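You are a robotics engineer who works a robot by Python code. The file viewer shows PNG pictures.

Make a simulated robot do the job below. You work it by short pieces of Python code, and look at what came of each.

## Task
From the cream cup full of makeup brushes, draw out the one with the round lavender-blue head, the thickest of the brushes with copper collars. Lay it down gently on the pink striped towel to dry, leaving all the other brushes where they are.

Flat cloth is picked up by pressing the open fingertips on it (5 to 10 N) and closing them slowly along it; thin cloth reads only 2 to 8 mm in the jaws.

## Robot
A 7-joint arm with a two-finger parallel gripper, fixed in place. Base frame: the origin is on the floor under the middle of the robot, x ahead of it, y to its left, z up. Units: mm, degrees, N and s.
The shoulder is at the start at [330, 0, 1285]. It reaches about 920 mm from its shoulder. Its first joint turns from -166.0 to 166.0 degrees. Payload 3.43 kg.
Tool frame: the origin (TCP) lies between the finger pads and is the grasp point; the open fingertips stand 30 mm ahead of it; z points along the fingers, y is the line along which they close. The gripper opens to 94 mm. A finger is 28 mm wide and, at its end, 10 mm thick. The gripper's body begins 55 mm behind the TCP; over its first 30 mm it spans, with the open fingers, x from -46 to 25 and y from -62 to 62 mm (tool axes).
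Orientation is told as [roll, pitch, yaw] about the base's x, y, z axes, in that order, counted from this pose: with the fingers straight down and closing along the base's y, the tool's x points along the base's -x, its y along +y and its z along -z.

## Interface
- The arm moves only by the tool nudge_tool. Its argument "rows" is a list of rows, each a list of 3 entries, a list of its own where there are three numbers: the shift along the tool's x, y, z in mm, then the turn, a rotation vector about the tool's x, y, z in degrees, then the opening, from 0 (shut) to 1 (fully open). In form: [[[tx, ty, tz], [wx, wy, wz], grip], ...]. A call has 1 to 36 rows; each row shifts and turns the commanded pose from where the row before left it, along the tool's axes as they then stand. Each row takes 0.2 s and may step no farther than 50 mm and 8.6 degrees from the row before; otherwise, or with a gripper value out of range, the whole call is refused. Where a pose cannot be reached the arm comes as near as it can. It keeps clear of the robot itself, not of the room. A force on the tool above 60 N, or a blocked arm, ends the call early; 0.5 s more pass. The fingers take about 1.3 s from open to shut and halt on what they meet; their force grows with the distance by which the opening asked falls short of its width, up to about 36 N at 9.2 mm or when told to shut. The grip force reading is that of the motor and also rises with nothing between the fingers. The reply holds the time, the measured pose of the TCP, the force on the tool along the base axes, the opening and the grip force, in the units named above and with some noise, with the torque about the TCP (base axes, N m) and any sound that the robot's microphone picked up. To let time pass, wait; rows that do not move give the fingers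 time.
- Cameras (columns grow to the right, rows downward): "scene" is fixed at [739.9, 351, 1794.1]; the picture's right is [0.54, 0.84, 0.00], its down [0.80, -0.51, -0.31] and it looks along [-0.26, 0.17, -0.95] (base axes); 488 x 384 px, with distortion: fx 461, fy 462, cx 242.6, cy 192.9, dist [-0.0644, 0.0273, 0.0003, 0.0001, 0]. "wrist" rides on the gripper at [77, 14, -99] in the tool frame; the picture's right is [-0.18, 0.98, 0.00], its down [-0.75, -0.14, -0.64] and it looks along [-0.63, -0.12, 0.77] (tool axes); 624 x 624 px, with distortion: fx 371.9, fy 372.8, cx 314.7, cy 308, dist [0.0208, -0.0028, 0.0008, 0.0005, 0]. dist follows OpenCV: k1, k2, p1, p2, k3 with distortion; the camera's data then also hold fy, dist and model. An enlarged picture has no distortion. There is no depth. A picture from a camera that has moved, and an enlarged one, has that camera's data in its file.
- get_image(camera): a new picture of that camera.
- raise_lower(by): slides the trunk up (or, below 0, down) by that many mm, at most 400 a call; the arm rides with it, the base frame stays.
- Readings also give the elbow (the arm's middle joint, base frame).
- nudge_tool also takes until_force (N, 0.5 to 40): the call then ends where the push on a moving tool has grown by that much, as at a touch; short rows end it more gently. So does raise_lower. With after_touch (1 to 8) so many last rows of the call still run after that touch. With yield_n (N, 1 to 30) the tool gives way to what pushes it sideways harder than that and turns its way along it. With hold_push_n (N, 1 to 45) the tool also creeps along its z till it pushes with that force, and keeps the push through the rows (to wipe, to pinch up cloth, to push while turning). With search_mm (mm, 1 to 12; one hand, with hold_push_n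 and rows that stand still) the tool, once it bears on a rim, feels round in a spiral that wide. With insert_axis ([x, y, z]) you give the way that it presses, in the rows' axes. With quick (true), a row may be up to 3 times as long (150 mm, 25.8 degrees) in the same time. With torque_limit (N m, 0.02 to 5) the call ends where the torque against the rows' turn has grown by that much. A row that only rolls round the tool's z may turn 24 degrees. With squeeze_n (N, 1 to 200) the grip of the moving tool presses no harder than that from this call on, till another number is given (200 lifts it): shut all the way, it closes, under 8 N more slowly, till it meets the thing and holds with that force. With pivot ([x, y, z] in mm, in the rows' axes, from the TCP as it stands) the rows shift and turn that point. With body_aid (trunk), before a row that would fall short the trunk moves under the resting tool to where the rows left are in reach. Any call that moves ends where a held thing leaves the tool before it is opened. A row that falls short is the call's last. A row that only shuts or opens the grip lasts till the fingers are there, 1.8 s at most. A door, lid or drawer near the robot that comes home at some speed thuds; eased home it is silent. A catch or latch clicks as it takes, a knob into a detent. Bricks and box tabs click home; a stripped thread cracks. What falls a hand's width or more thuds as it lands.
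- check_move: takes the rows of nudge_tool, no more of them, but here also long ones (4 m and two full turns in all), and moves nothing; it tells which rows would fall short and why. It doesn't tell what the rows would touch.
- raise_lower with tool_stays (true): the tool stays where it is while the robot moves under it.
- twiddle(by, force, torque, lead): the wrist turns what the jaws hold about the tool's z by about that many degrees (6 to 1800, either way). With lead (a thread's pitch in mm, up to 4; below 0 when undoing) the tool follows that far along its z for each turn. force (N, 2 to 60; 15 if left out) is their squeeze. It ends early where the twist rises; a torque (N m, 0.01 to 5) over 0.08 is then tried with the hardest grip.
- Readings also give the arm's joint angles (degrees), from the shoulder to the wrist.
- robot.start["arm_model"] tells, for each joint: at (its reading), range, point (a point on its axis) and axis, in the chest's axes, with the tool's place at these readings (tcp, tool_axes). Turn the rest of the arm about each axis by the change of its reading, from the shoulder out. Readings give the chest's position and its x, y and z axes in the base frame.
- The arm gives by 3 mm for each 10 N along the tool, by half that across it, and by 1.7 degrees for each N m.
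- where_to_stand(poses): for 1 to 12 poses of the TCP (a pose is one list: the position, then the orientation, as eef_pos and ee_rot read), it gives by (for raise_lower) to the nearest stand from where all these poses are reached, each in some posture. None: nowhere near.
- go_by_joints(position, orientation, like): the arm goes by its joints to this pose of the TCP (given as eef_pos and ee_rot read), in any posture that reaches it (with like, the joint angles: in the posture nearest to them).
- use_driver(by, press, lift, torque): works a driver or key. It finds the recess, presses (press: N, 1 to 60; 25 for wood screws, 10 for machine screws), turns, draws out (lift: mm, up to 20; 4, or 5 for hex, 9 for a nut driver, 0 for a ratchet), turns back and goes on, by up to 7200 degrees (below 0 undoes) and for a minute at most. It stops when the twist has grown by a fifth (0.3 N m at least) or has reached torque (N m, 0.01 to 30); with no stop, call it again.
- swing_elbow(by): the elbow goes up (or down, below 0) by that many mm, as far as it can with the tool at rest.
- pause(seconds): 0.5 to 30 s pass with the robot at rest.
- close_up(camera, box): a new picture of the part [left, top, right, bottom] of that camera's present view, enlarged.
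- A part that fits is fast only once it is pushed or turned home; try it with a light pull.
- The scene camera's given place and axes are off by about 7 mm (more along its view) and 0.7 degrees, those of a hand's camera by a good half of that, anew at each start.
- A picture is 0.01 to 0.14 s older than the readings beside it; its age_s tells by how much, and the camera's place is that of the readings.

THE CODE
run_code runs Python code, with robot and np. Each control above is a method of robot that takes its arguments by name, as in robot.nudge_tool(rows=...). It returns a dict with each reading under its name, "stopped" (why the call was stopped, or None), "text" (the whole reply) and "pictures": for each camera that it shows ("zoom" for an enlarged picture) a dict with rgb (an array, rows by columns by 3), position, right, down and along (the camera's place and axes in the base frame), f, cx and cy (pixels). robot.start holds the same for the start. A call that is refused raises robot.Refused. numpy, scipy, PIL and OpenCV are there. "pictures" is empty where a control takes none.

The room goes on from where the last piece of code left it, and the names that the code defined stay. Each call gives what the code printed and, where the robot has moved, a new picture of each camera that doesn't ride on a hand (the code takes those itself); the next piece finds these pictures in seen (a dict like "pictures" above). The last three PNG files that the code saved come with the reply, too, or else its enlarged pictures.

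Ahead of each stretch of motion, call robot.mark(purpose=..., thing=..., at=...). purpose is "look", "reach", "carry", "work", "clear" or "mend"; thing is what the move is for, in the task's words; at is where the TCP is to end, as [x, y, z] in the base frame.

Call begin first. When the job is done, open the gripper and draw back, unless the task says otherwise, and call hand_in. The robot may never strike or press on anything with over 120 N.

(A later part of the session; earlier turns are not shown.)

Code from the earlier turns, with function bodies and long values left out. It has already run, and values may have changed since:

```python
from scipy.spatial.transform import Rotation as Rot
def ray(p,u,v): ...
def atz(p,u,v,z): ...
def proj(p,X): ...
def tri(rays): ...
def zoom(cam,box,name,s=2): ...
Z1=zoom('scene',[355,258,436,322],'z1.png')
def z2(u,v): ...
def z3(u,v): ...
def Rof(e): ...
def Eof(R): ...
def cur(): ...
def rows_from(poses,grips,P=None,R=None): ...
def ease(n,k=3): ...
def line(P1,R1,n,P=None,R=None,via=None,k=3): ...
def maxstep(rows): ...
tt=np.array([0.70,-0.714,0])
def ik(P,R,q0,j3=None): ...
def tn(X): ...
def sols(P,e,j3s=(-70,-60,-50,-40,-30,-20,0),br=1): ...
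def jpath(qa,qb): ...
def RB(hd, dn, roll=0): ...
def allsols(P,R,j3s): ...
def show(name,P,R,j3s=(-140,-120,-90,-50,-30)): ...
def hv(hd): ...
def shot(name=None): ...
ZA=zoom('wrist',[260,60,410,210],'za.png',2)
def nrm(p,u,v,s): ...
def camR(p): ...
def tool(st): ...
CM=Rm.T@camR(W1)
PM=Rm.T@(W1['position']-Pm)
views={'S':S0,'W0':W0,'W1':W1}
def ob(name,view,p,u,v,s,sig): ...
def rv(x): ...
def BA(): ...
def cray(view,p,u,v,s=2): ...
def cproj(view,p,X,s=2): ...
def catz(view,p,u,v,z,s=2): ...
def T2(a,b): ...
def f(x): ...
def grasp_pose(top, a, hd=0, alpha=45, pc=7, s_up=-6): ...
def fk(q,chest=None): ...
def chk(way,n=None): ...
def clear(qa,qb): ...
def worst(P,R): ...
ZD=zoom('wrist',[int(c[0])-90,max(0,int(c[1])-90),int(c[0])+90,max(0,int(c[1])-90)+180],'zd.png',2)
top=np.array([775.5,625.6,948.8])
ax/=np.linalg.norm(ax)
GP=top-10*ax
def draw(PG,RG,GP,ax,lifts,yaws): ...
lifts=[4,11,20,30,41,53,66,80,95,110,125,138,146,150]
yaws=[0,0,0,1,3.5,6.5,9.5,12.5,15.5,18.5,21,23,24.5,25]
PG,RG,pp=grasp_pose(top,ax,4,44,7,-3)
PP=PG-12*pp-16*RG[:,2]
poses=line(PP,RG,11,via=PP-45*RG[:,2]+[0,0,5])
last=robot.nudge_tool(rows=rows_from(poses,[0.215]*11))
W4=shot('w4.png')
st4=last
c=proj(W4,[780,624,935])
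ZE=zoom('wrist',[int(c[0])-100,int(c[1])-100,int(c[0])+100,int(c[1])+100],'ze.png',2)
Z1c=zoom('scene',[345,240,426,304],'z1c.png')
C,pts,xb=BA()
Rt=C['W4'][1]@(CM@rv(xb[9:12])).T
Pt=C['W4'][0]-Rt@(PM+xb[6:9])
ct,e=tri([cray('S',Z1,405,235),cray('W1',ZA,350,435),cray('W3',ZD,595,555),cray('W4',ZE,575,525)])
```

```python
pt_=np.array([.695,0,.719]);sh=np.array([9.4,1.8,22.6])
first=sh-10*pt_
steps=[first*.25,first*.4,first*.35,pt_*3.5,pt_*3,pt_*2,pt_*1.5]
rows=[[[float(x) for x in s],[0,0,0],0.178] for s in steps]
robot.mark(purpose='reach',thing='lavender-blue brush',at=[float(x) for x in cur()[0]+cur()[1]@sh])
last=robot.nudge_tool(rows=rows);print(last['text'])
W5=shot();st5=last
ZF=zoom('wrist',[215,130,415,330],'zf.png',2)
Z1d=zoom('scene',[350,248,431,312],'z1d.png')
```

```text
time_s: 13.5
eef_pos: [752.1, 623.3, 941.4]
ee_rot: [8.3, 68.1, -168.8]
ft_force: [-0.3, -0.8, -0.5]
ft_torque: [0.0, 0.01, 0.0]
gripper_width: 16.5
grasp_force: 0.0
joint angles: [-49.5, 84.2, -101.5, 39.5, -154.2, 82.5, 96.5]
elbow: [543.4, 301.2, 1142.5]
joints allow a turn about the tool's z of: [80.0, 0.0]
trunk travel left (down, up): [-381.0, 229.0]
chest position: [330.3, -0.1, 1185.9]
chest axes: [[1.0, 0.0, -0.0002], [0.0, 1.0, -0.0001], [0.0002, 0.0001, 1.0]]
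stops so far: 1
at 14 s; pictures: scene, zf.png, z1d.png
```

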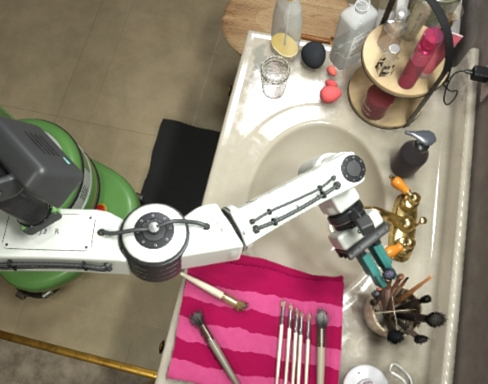

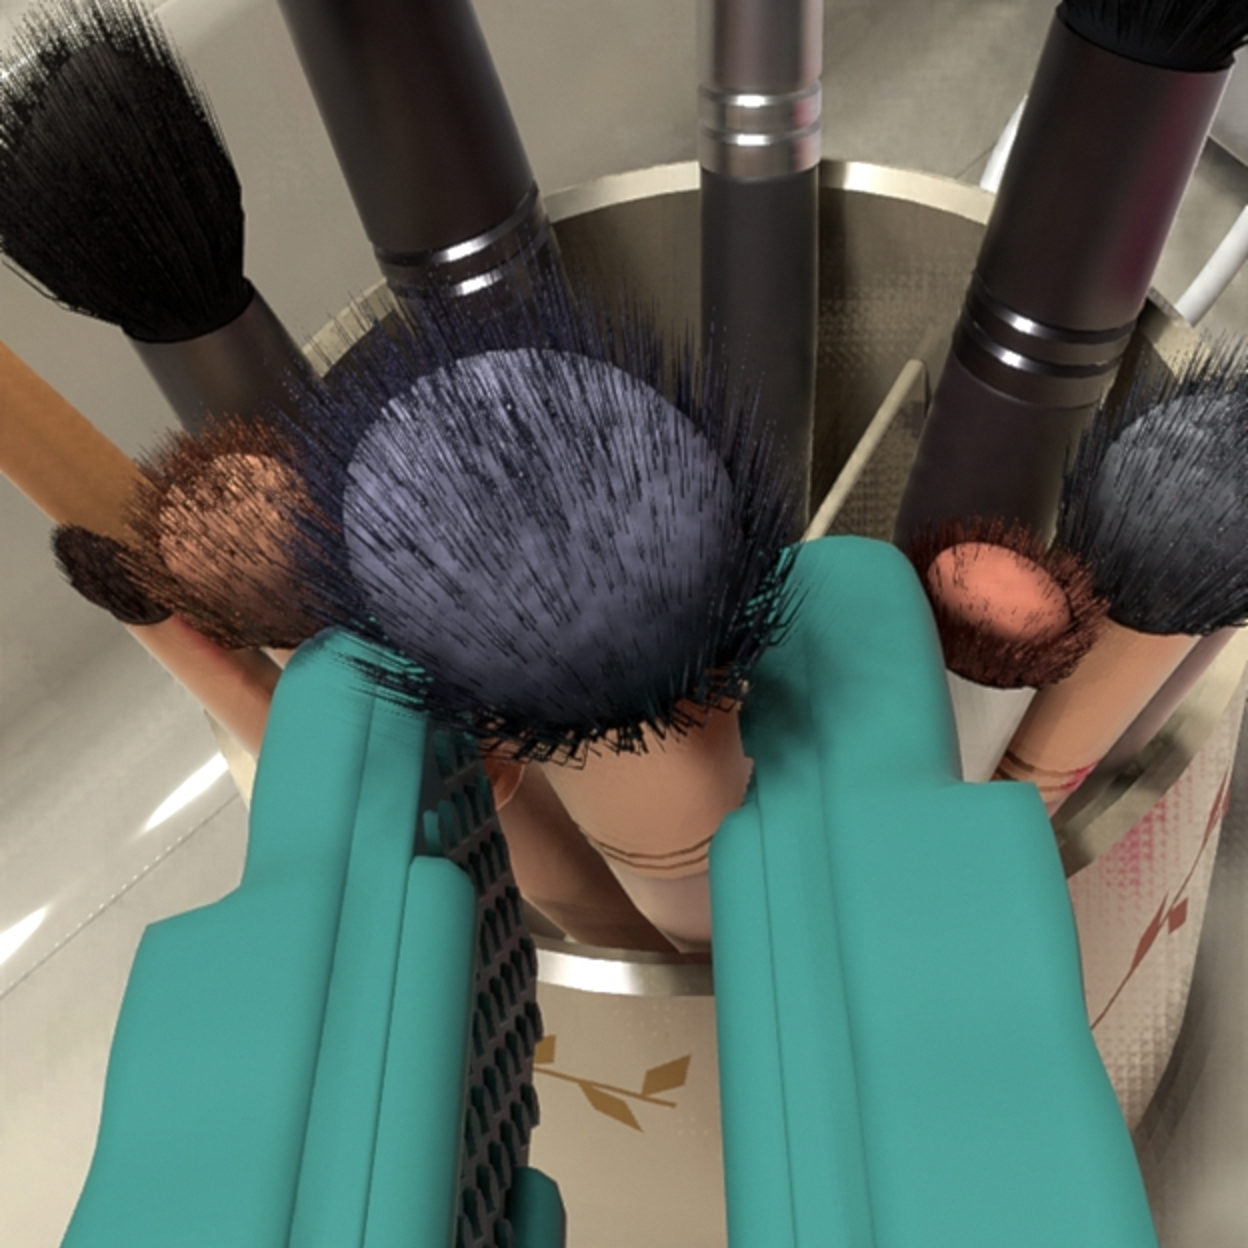

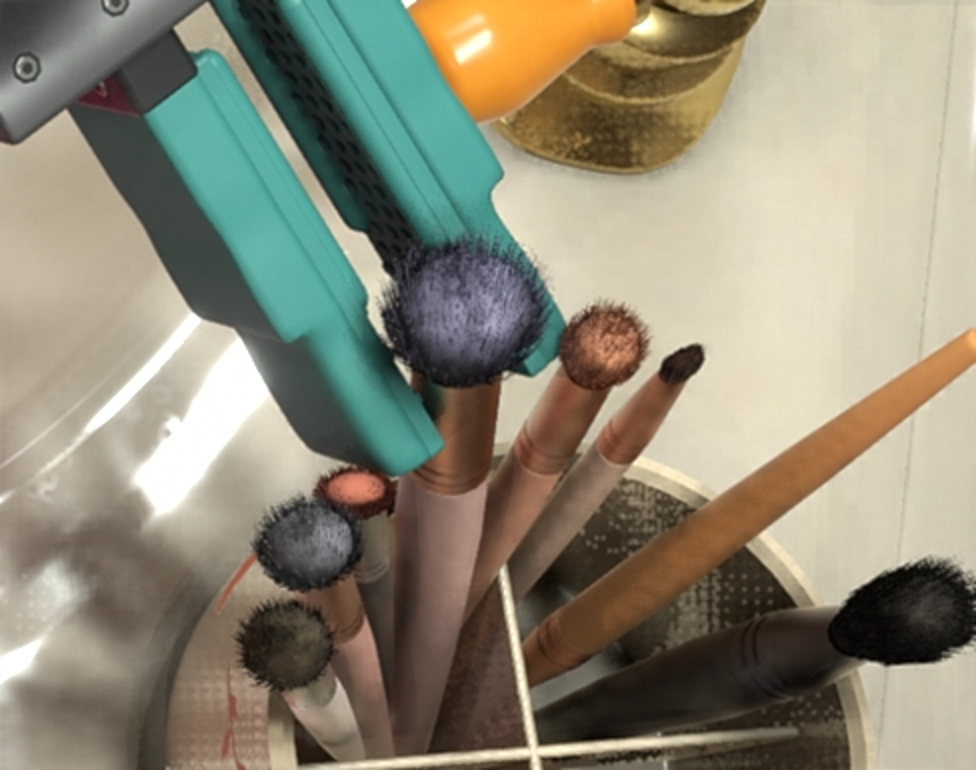

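```python
robot.mark(purpose='reach',thing='lavender-blue brush',at=[float(x) for x in last['eef_pos']])
last=robot.nudge_tool(rows=[[[0,0,0],[0,0,0],0.0]],squeeze_n=15);print(last['text'])
W6=shot();st6=last
ZG=zoom('wrist',[215,130,415,330],'zg.png',2)
Z1e=zoom('scene',[350,248,431,312],'z1e.png')
Pn,Rn=cur();GP=top-10*ax
po=draw(Pn,Rn,GP,ax,lifts,yaws)
print(robot.check_move(rows=rows_from(po,[0]*len(po)))['text'])
```

```text
time_s: 14.9
eef_pos: [752.0, 623.4, 941.2]
ee_rot: [8.5, 68.2, -168.5]
ft_force: [0.1, 0.1, 0.2]
mean force: [0.01, -0.19, -0.17]
ft_torque: [0.04, -0.01, 0.01]
gripper_width: 12.4
grasp_force: 12.1
joint angles: [-49.6, 84.1, -101.5, 39.3, -154.2, 82.5, 96.4]
elbow: [543.4, 301.2, 1142.5]
joints allow a turn about the tool's z of: [80.0, 0.0]
trunk travel left (down, up): [-381.0, 229.0]
chest position: [330.3, -0.1, 1185.9]
chest axes: [[1.0, -0.0001, -0.0002], [0.0001, 1.0, -0.0002], [0.0002, 0.0002, 1.0]]
stops so far: 1
every row is in reach
at 15 s; pictures: scene, zg.png, z1e.png
```

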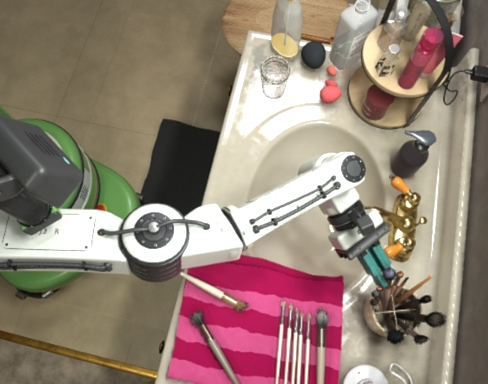

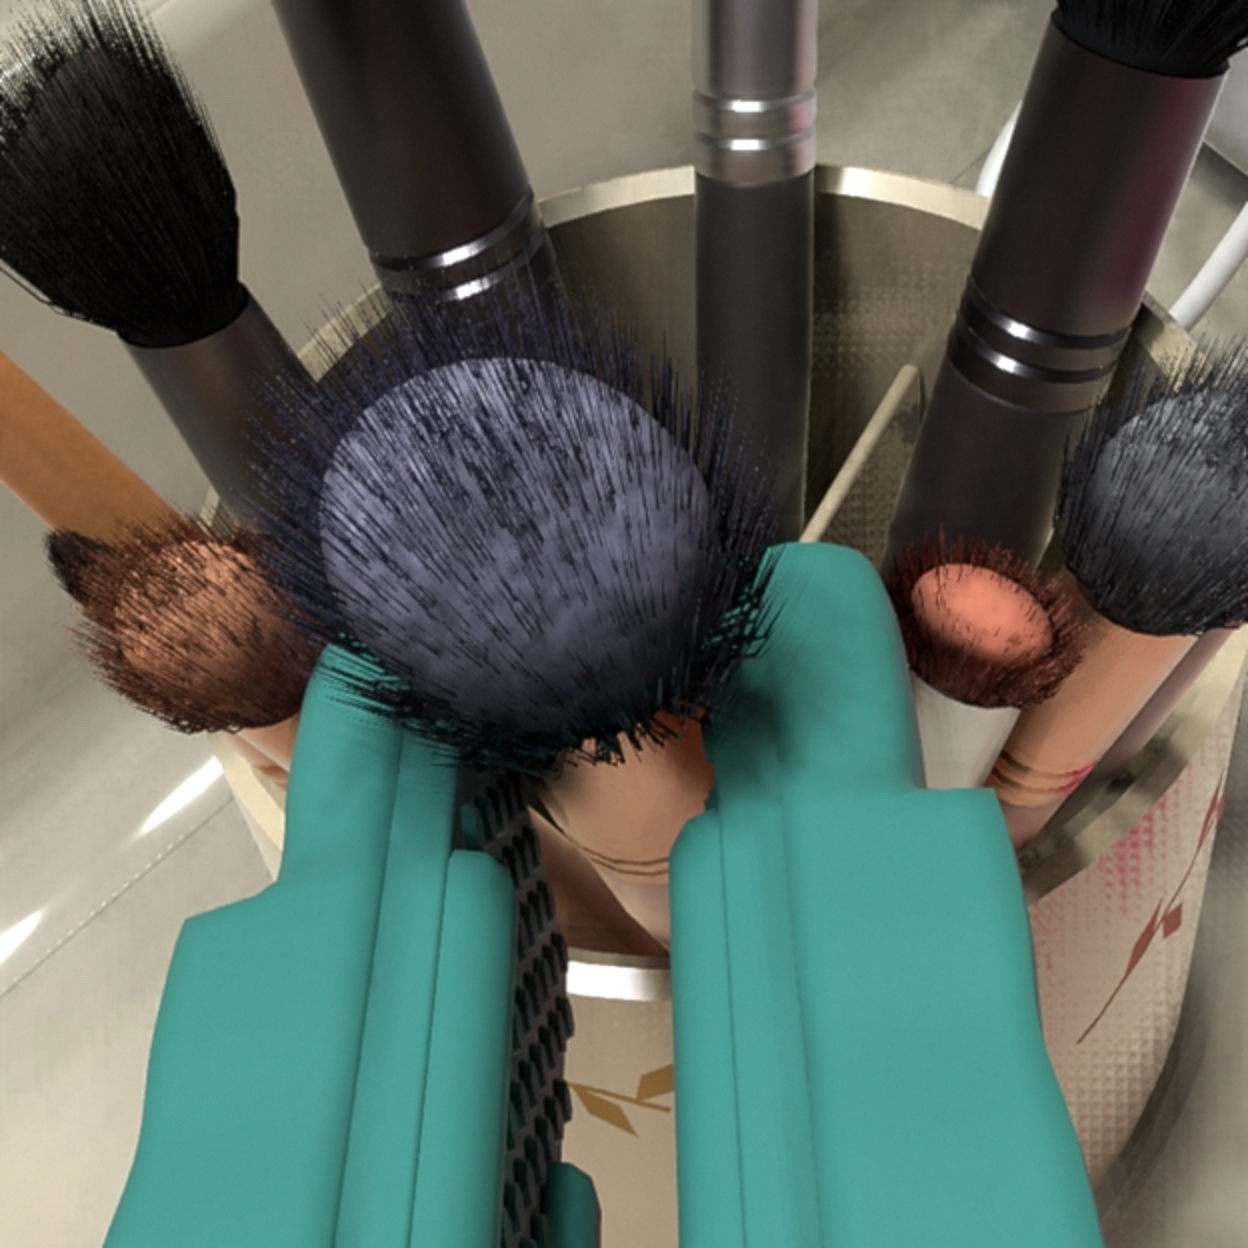

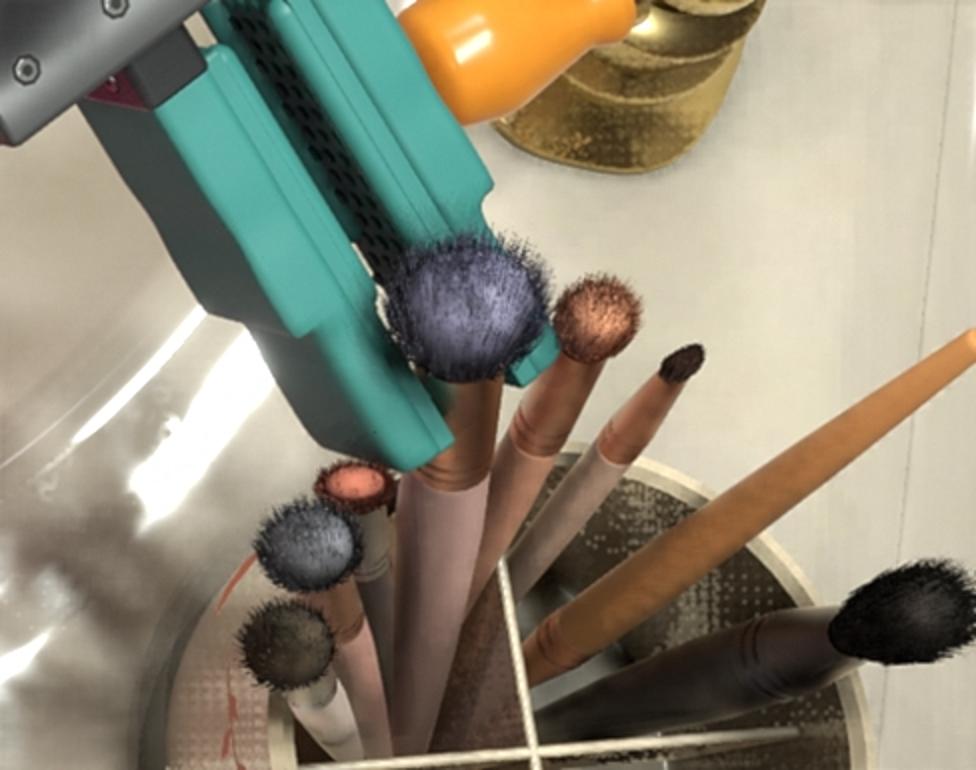

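```python
PH,RH=Pn,Rn
robot.mark(purpose='carry',thing='lavender-blue brush',at=[float(x) for x in po[-1][0]])
last=robot.nudge_tool(rows=rows_from(po[:6],[0]*6),until_force=4);print(last['text'])
W7=shot('w7.png');st7=last
Z1f=zoom('scene',[335,235,445,335],'z1f.png')
```

```text
time_s: 16.0
eef_pos: [750.3, 622.9, 945.8]
ee_rot: [8.5, 68.2, -168.3]
ft_force: [-0.6, -0.3, -1.3]
ft_torque: [-0.05, 0.02, 0.0]
gripper_width: 12.4
grasp_force: 12.8
joint angles: [-48.9, 84.9, -100.6, 40.9, -154.5, 83.8, 95.8]
elbow: [543.1, 302.5, 1139.8]
joints allow a turn about the tool's z of: [80.0, 0.0]
trunk travel left (down, up): [-374.0, 236.0]
chest position: [330.1, -0.4, 1180.6]
chest axes: [[1.0, 0.0, -0.0002], [0.0, 1.0, -0.0002], [0.0002, 0.0002, 1.0]]
stops so far: 2
stopped in row 3: the arm was blocked (arm near the robot's body); the commanded pose is now the measured one
at 16 s; pictures: scene, w7.png, z1f.png
```

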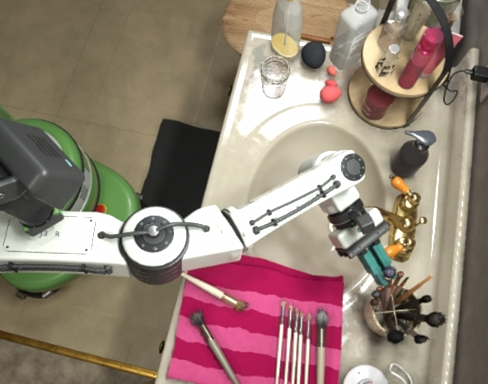

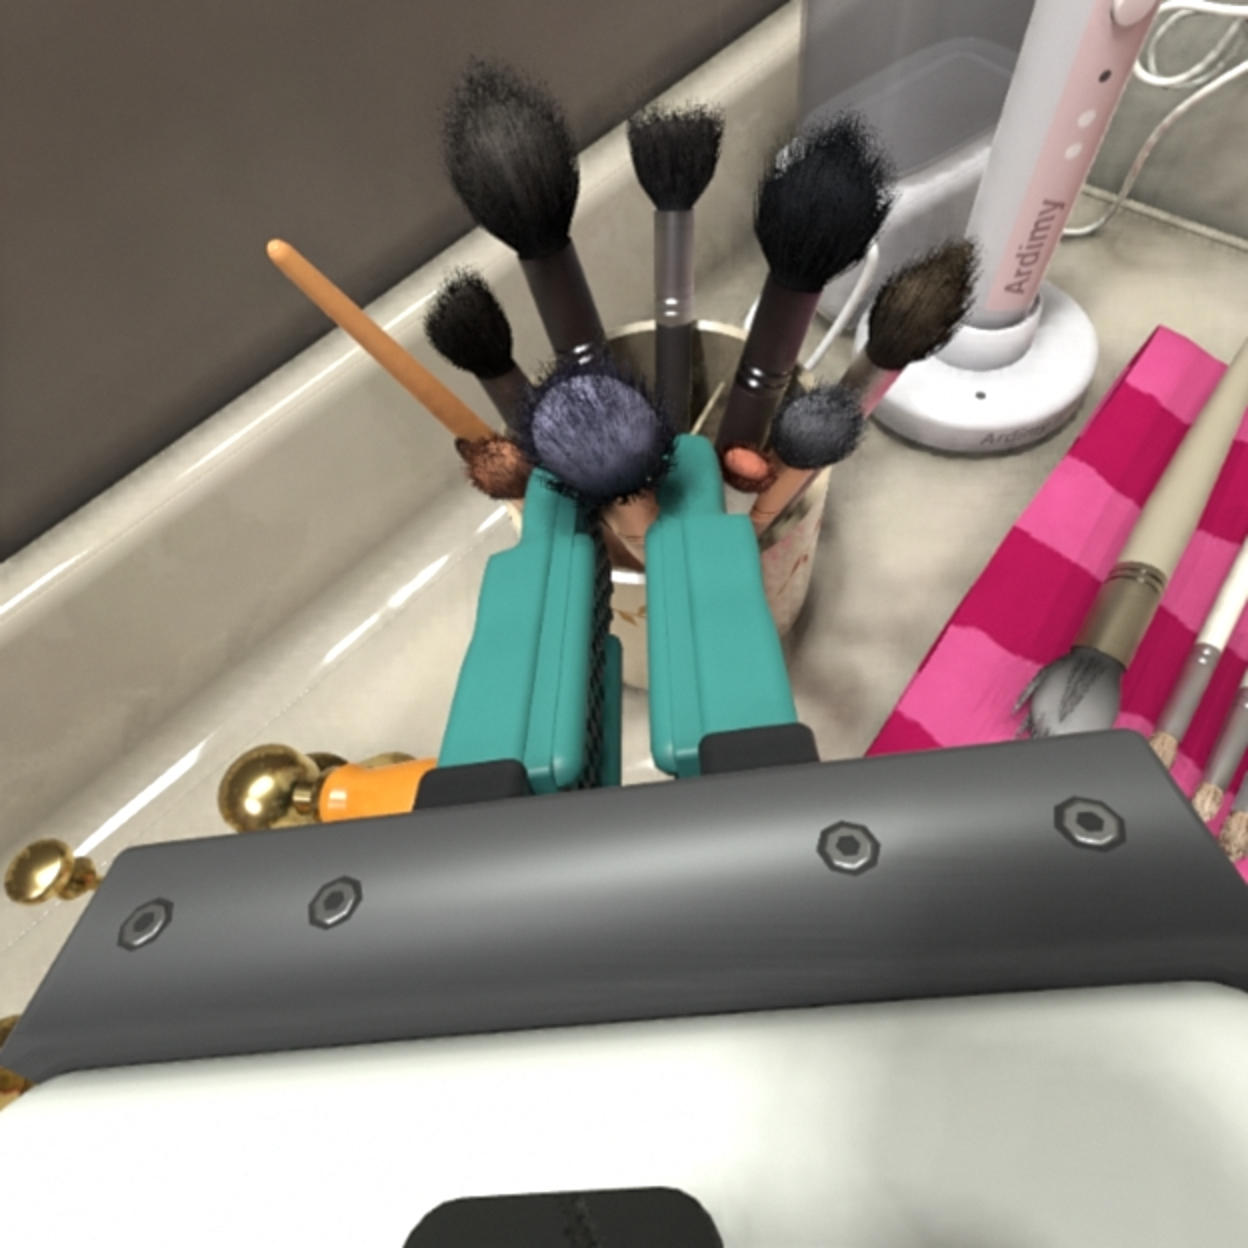

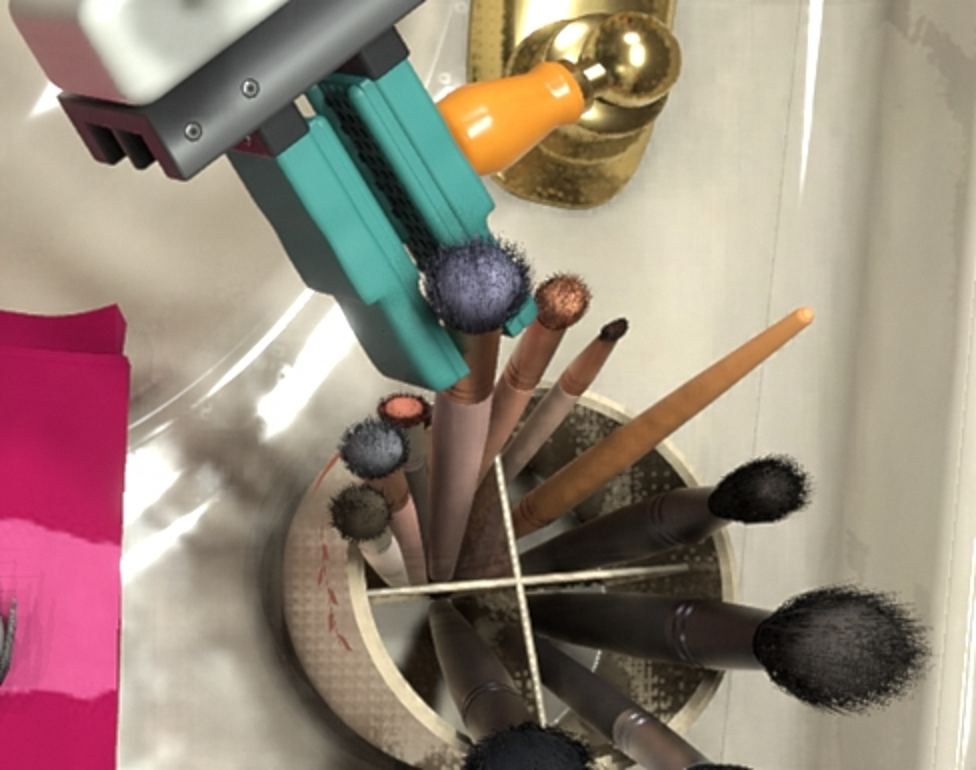

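```python
robot.mark(purpose='carry',thing='lavender-blue brush',at=[float(x) for x in cur()[0]+[0,0,150]])
last=robot.raise_lower(by=45,until_force=4);print(last['text'])
W7=shot('w7.png');st7=last
Z1f=zoom('scene',[335,235,445,335],'z1f.png')
```

```text
time_s: 19.3
eef_pos: [750.4, 621.3, 990.0]
ee_rot: [8.5, 68.2, -168.4]
ft_force: [-0.2, 0.3, -0.9]
ft_torque: [-0.03, -0.02, 0.0]
gripper_width: 12.4
grasp_force: 12.1
joint angles: [-48.7, 85.3, -100.9, 41.6, -154.1, 84.1, 95.9]
elbow: [545.6, 300.2, 1184.8]
trunk travel left (down, up): [-419.0, 191.0]
chest position: [330.7, 0.5, 1220.7]
chest axes: [[1.0, 0.0, -0.0001], [0.0, 1.0, -0.0002], [0.0001, 0.0002, 1.0]]
stops so far: 2
at 19 s; pictures: scene, w7.png, z1f.png
```

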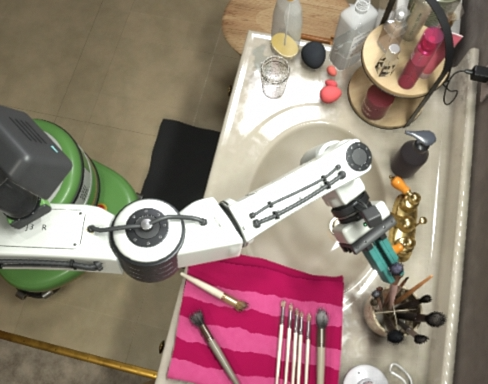

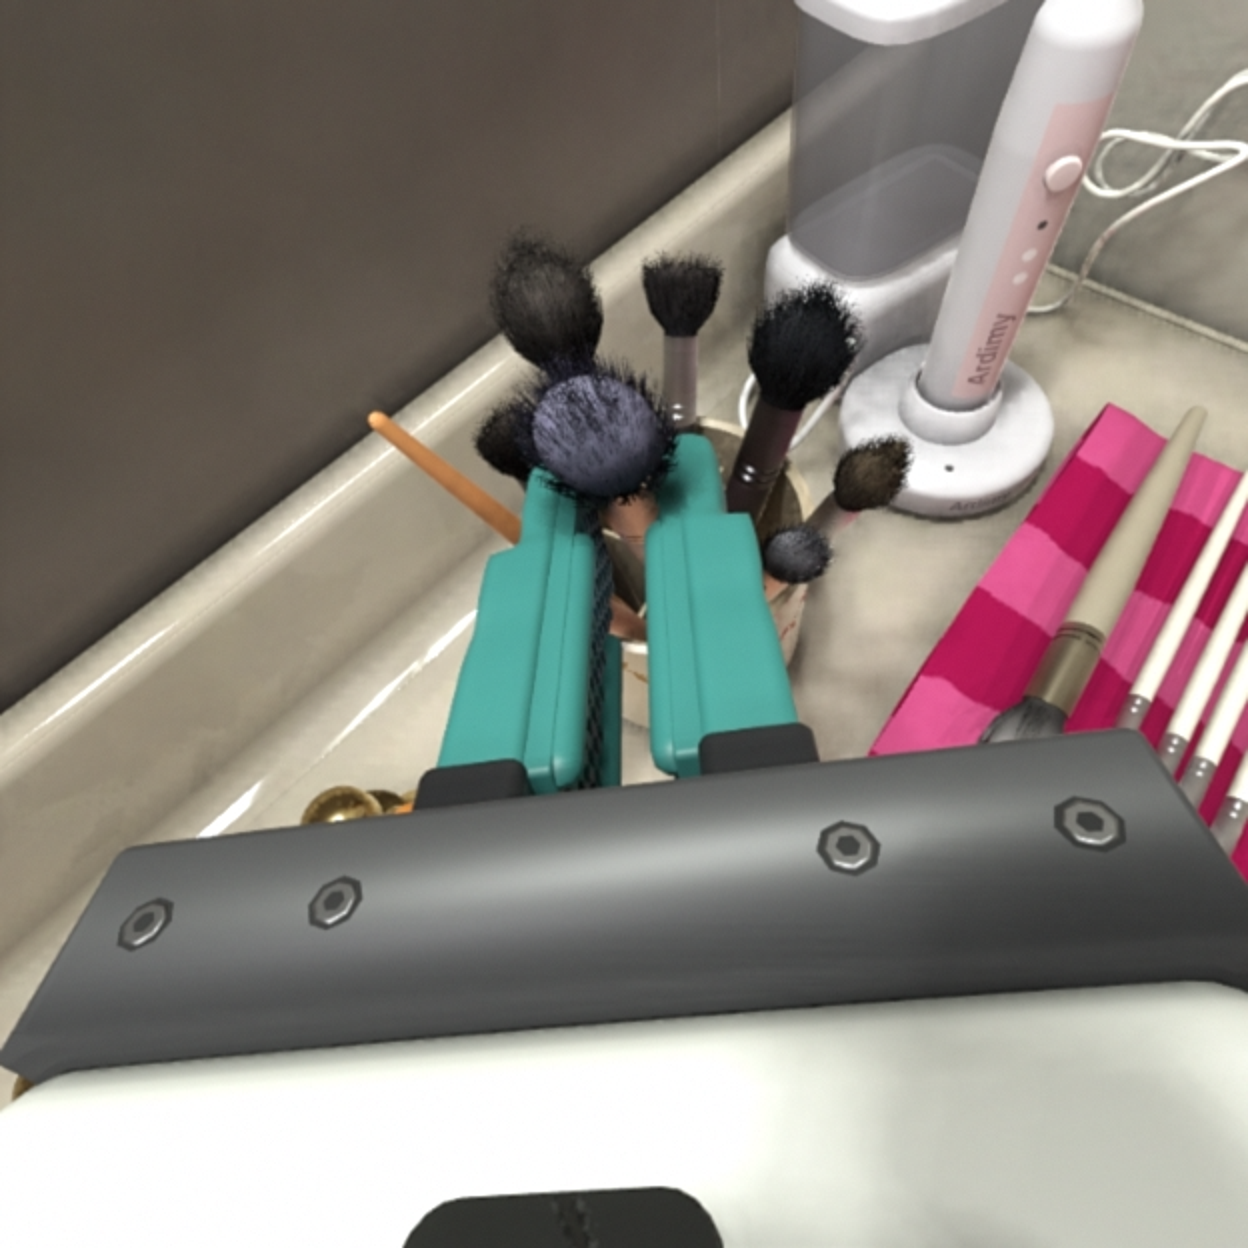

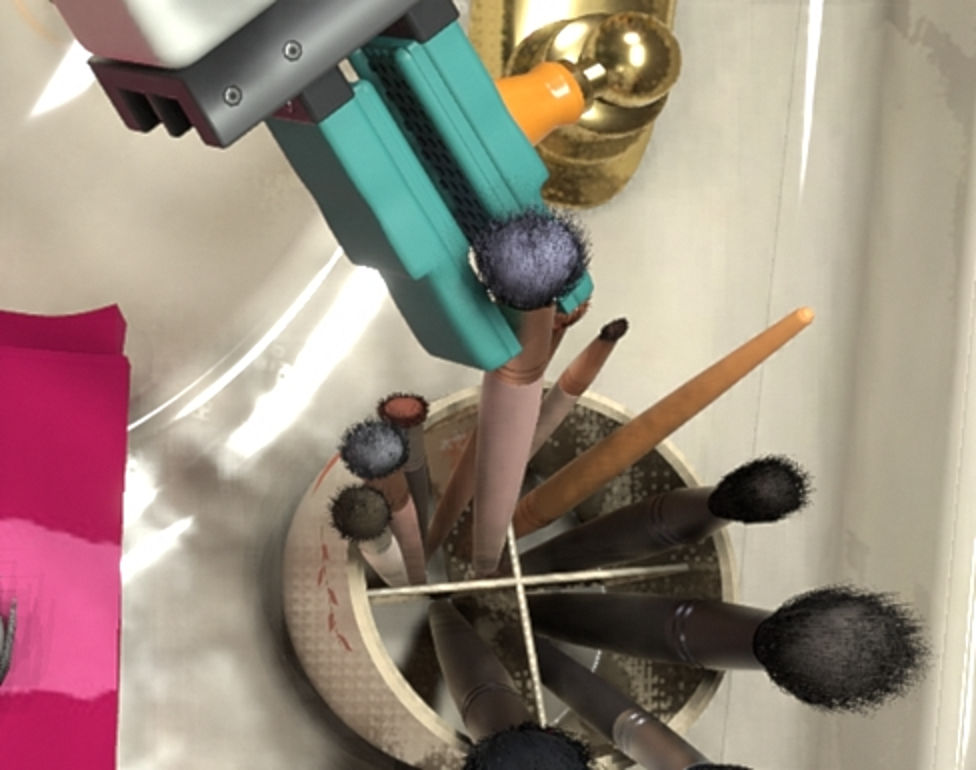

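```python
last=robot.raise_lower(by=105);print(last['text'])
W8=shot('w8.png');st8=last
Z1g=zoom('scene',[345,225,455,335],'z1g.png')
```

```text
time_s: 20.2
eef_pos: [751.1, 622.0, 997.5]
ee_rot: [8.4, 68.2, -168.4]
ft_force: [-1.0, -0.3, 0.0]
ft_torque: [0.0, 0.03, -0.02]
gripper_width: 12.4
grasp_force: 12.5
joint angles: [-48.8, 85.2, -100.7, 41.4, -154.2, 84.0, 95.7]
elbow: [547.9, 300.1, 1189.5]
trunk travel left (down, up): [-423.0, 187.0]
chest position: [329.4, 0.5, 1227.2]
chest axes: [[1.0, 0.0, -0.0001], [0.0, 1.0, -0.0001], [0.0001, 0.0001, 1.0]]
stops so far: 3
stopped: the arm was blocked (arm near the robot's body); the commanded pose is now the measured one
at 20 s; pictures: scene, w8.png, z1g.png
```

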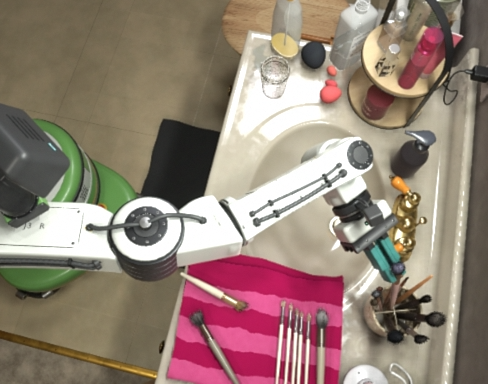

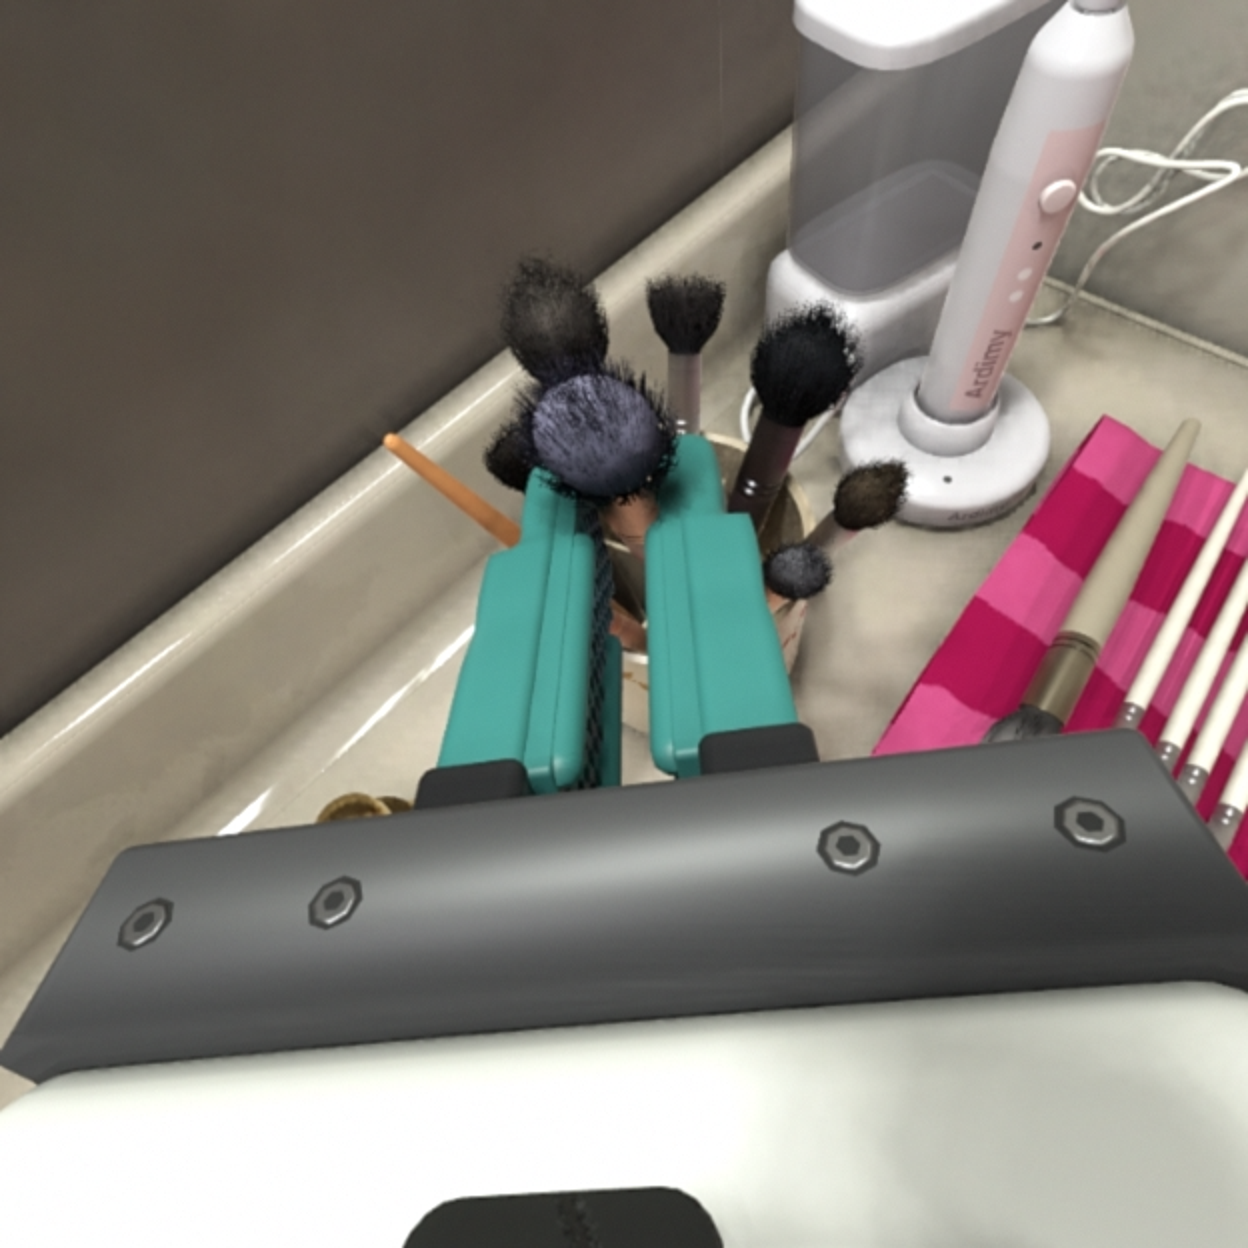

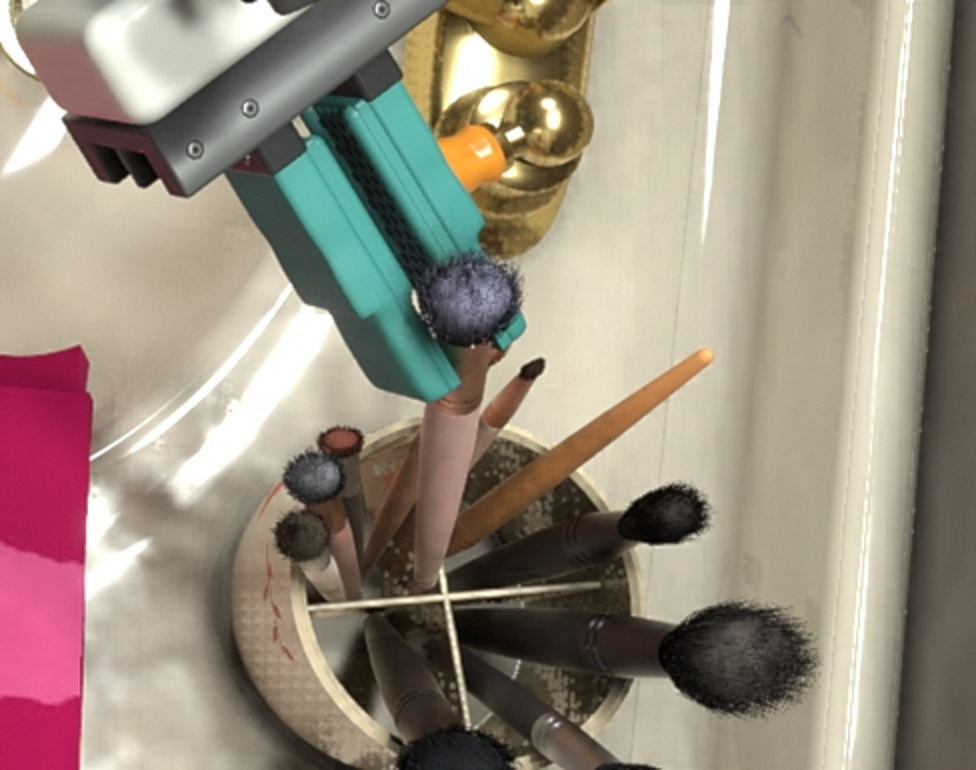

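```python
CH=np.array(last['chest position'],float)
Pn,Rn=cur()
a_t=np.array([.719,0,-.695]);top_t=np.array([15.9,0.2,17.6])
axn=Rn@a_t;topn=Pn+Rn@top_t
o,d=cray('S',Z1g,425,586);X,e=tri([(o,d),(topn,axn)]);print('tip',X,e,'from collar top',(topn-X)@axn)
o,d=cray('S',Z1g,470,298);X2,e=tri([(o,d),(topn,axn)]);print('head',X2,e,(X2-topn)@axn)
po=draw(Pn,Rn,topn,axn,[0,0.5,2,4,7,10,13,15],[1.5,4,7,10.5,14,17,19,20])
for P,R in po[1::2]:
    print(P,[ (q[:3].round(),round(q[4]),round(fk(q)[2][3]@tt)) for q in allsols(P,R,(-102,-90))])
print(robot.check_move(rows=rows_from(po,[0]*len(po)))['text'])
```

```text
tip [833.5 620.1 861.7] [0.4, 0.4] from collar top 156.263698293826
head [ 767.4  624.7 1021.5] [0.9, 0.9] 16.743448192919786
[751.1 620.4 998.1] [(array([ -46.,   86., -102.]), -154, 186)]
[ 750.2  617.8 1001.6] [(array([ -41.,   87., -102.]), -154, 214)]
[ 748.6  615.4 1007.5] [(array([ -37.,   88., -102.]), -154, 239), (array([-35.,  82., -91.]), -164, 251)]
[ 747.1  614.4 1012.3] [(array([ -36.,   89., -102.]), -154, 250), (array([-34.,  82., -90.]), -164, 263)]
every row is in reach
at 20 s; pictures: scene
```

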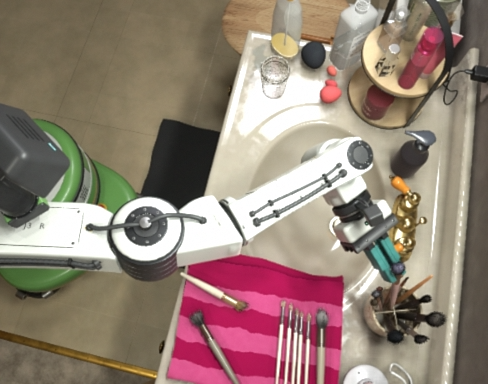

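```python
robot.mark(purpose='carry',thing='lavender-blue brush',at=[float(x) for x in po[-1][0]+[0,0,90]])
last=robot.nudge_tool(rows=rows_from(po,[0]*len(po)));print(last['text'])
if last['stopped'] is None:
    last=robot.raise_lower(by=90);print(last['text'])
W8=shot('w8.png');st8=last
Z1g=zoom('scene',[345,225,455,335],'z1g.png')
```

```text
time_s: 21.0
eef_pos: [750.2, 622.2, 994.4]
ee_rot: [8.6, 68.1, -168.0]
ft_force: [-0.3, -0.7, -0.1]
ft_torque: [-0.02, 0.0, -0.06]
gripper_width: 12.4
grasp_force: 13.1
joint angles: [-48.4, 85.1, -100.9, 42.0, -154.2, 83.9, 95.9]
elbow: [545.9, 300.7, 1188.0]
joints allow a turn about the tool's z of: [80.0, 0.0]
trunk travel left (down, up): [-423.0, 187.0]
chest position: [329.6, 0.6, 1227.3]
chest axes: [[1.0, 0.0, -0.0002], [0.0, 1.0, -0.0002], [0.0002, 0.0002, 1.0]]
stops so far: 4
stopped in row 2: the arm was blocked (arm near the robot's body); the commanded pose is now the measured one
at 21 s; pictures: scene, w8.png, z1g.png
```

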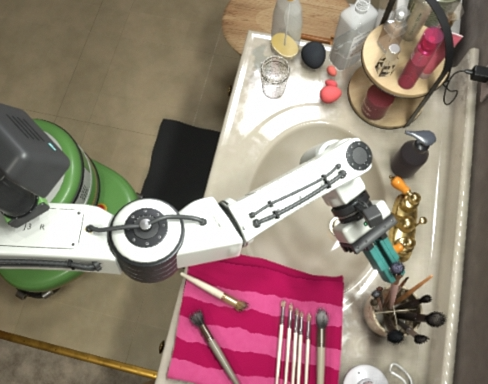

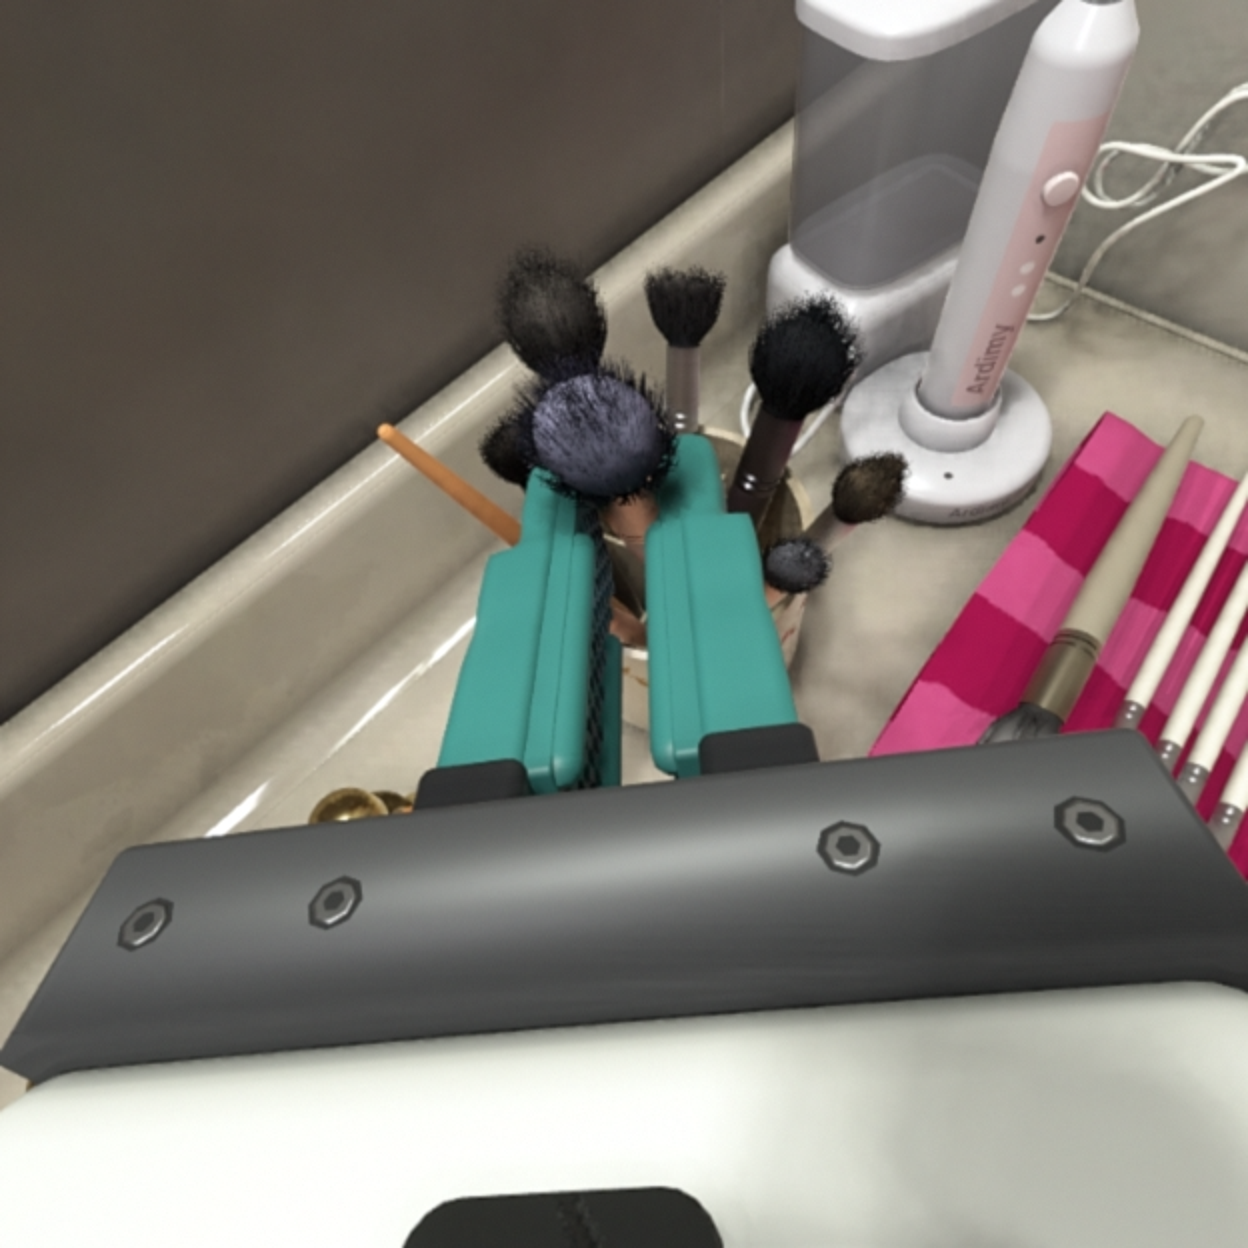

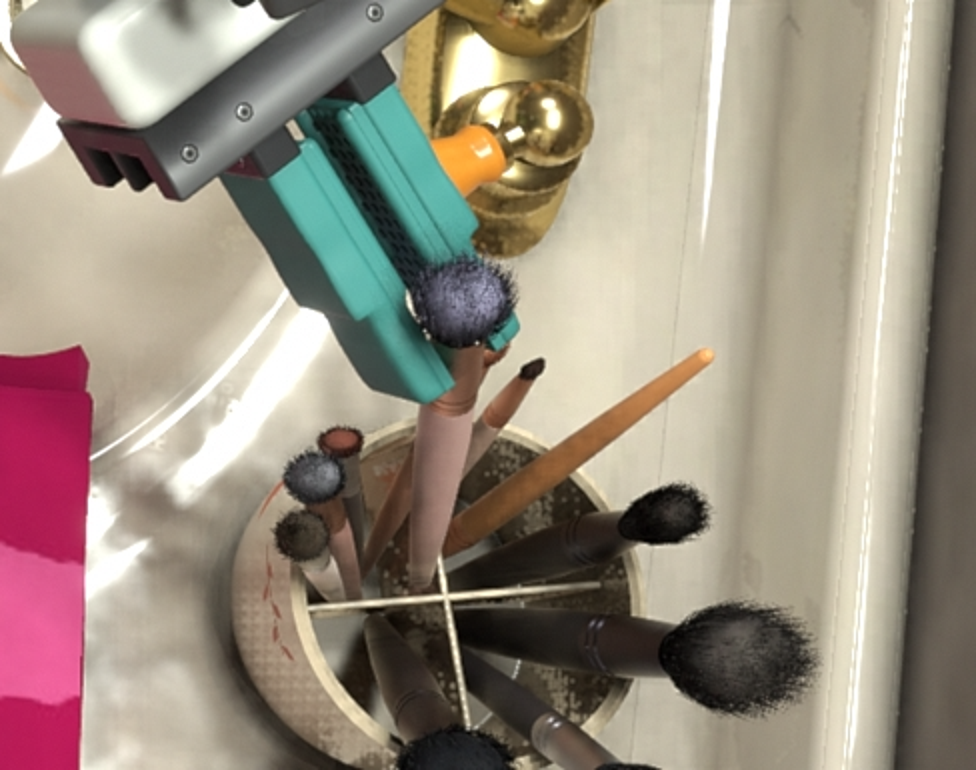

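```python
robot.mark(purpose='mend',thing='upper arm clear of the robot body',at=[float(x) for x in last['eef_pos']])
last=robot.raise_lower(by=50,tool_stays=True);print(last['text'])
Z1g=zoom('scene',[345,225,455,335],'z1g.png')
```

```text
time_s: 22.5
eef_pos: [750.6, 622.5, 994.3]
ee_rot: [8.6, 68.1, -168.0]
ft_force: [0.8, -0.2, -0.2]
ft_torque: [-0.05, 0.0, 0.02]
gripper_width: 12.4
grasp_force: 11.6
joint angles: [-51.9, 80.5, -101.4, 34.4, -156.1, 79.3, 97.8]
elbow: [524.3, 311.7, 1207.4]
trunk travel left (down, up): [-473.0, 137.0]
chest position: [330.2, 0.2, 1276.4]
chest axes: [[1.0, 0.0, -0.0002], [0.0, 1.0, -0.0002], [0.0002, 0.0002, 1.0]]
stops so far: 4
at 22 s; pictures: scene, z1g.png
```

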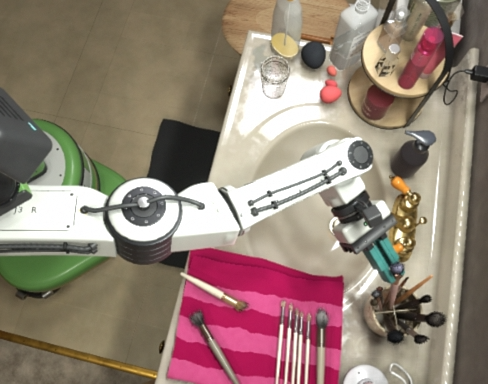

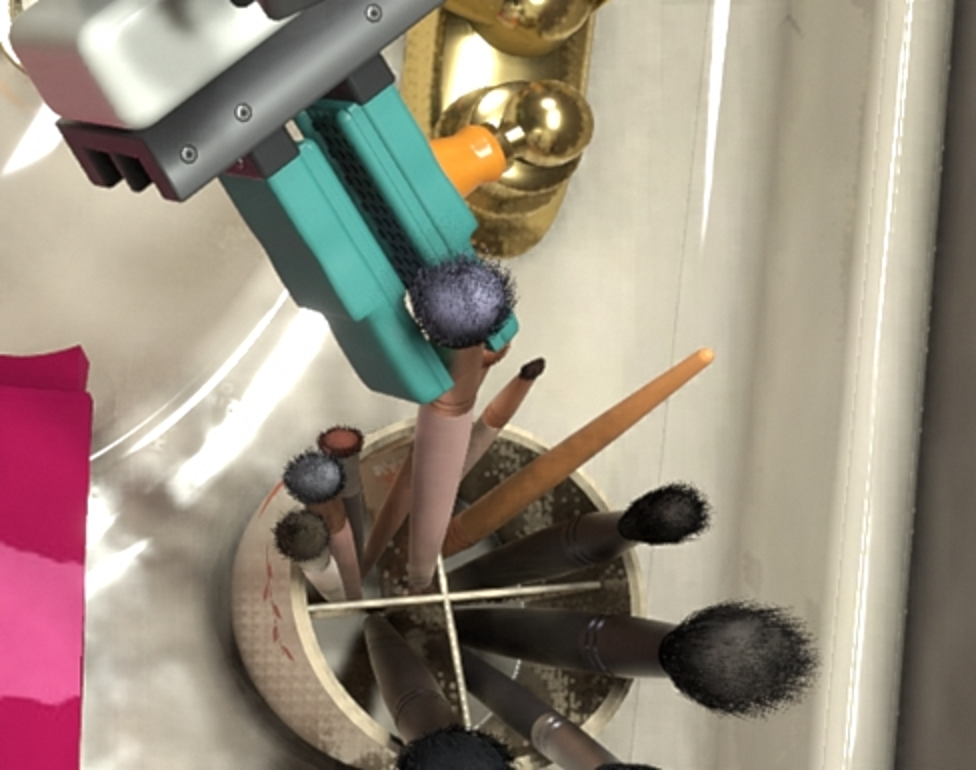

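```python
robot.mark(purpose='carry',thing='lavender-blue brush',at=[float(x) for x in cur()[0]+[0,0,120]])
last=robot.raise_lower(by=120);print(last['text'])
W8=shot('w8.png');st8=last
Z1g=zoom('scene',[355,215,475,335],'z1g.png')
Z2b=zoom('scene',[150,230,360,384],'z2b.png')
```

```text
time_s: 24.6
eef_pos: [749.6, 621.9, 1115.4]
ee_rot: [8.7, 68.1, -168.0]
ft_force: [-0.6, 0.0, 1.3]
ft_torque: [0.01, -0.01, -0.04]
gripper_width: 12.4
grasp_force: 12.9
joint angles: [-51.6, 80.4, -100.3, 34.8, -157.1, 79.7, 97.4]
elbow: [527.1, 307.8, 1329.6]
trunk travel left (down, up): [-593.0, 17.0]
chest position: [329.6, -0.8, 1395.5]
chest axes: [[1.0, 0.0, -0.0001], [0.0, 1.0, -0.0001], [0.0001, 0.0001, 1.0]]
stops so far: 4
at 25 s; pictures: scene, w8.png, z1g.png, z2b.png
```

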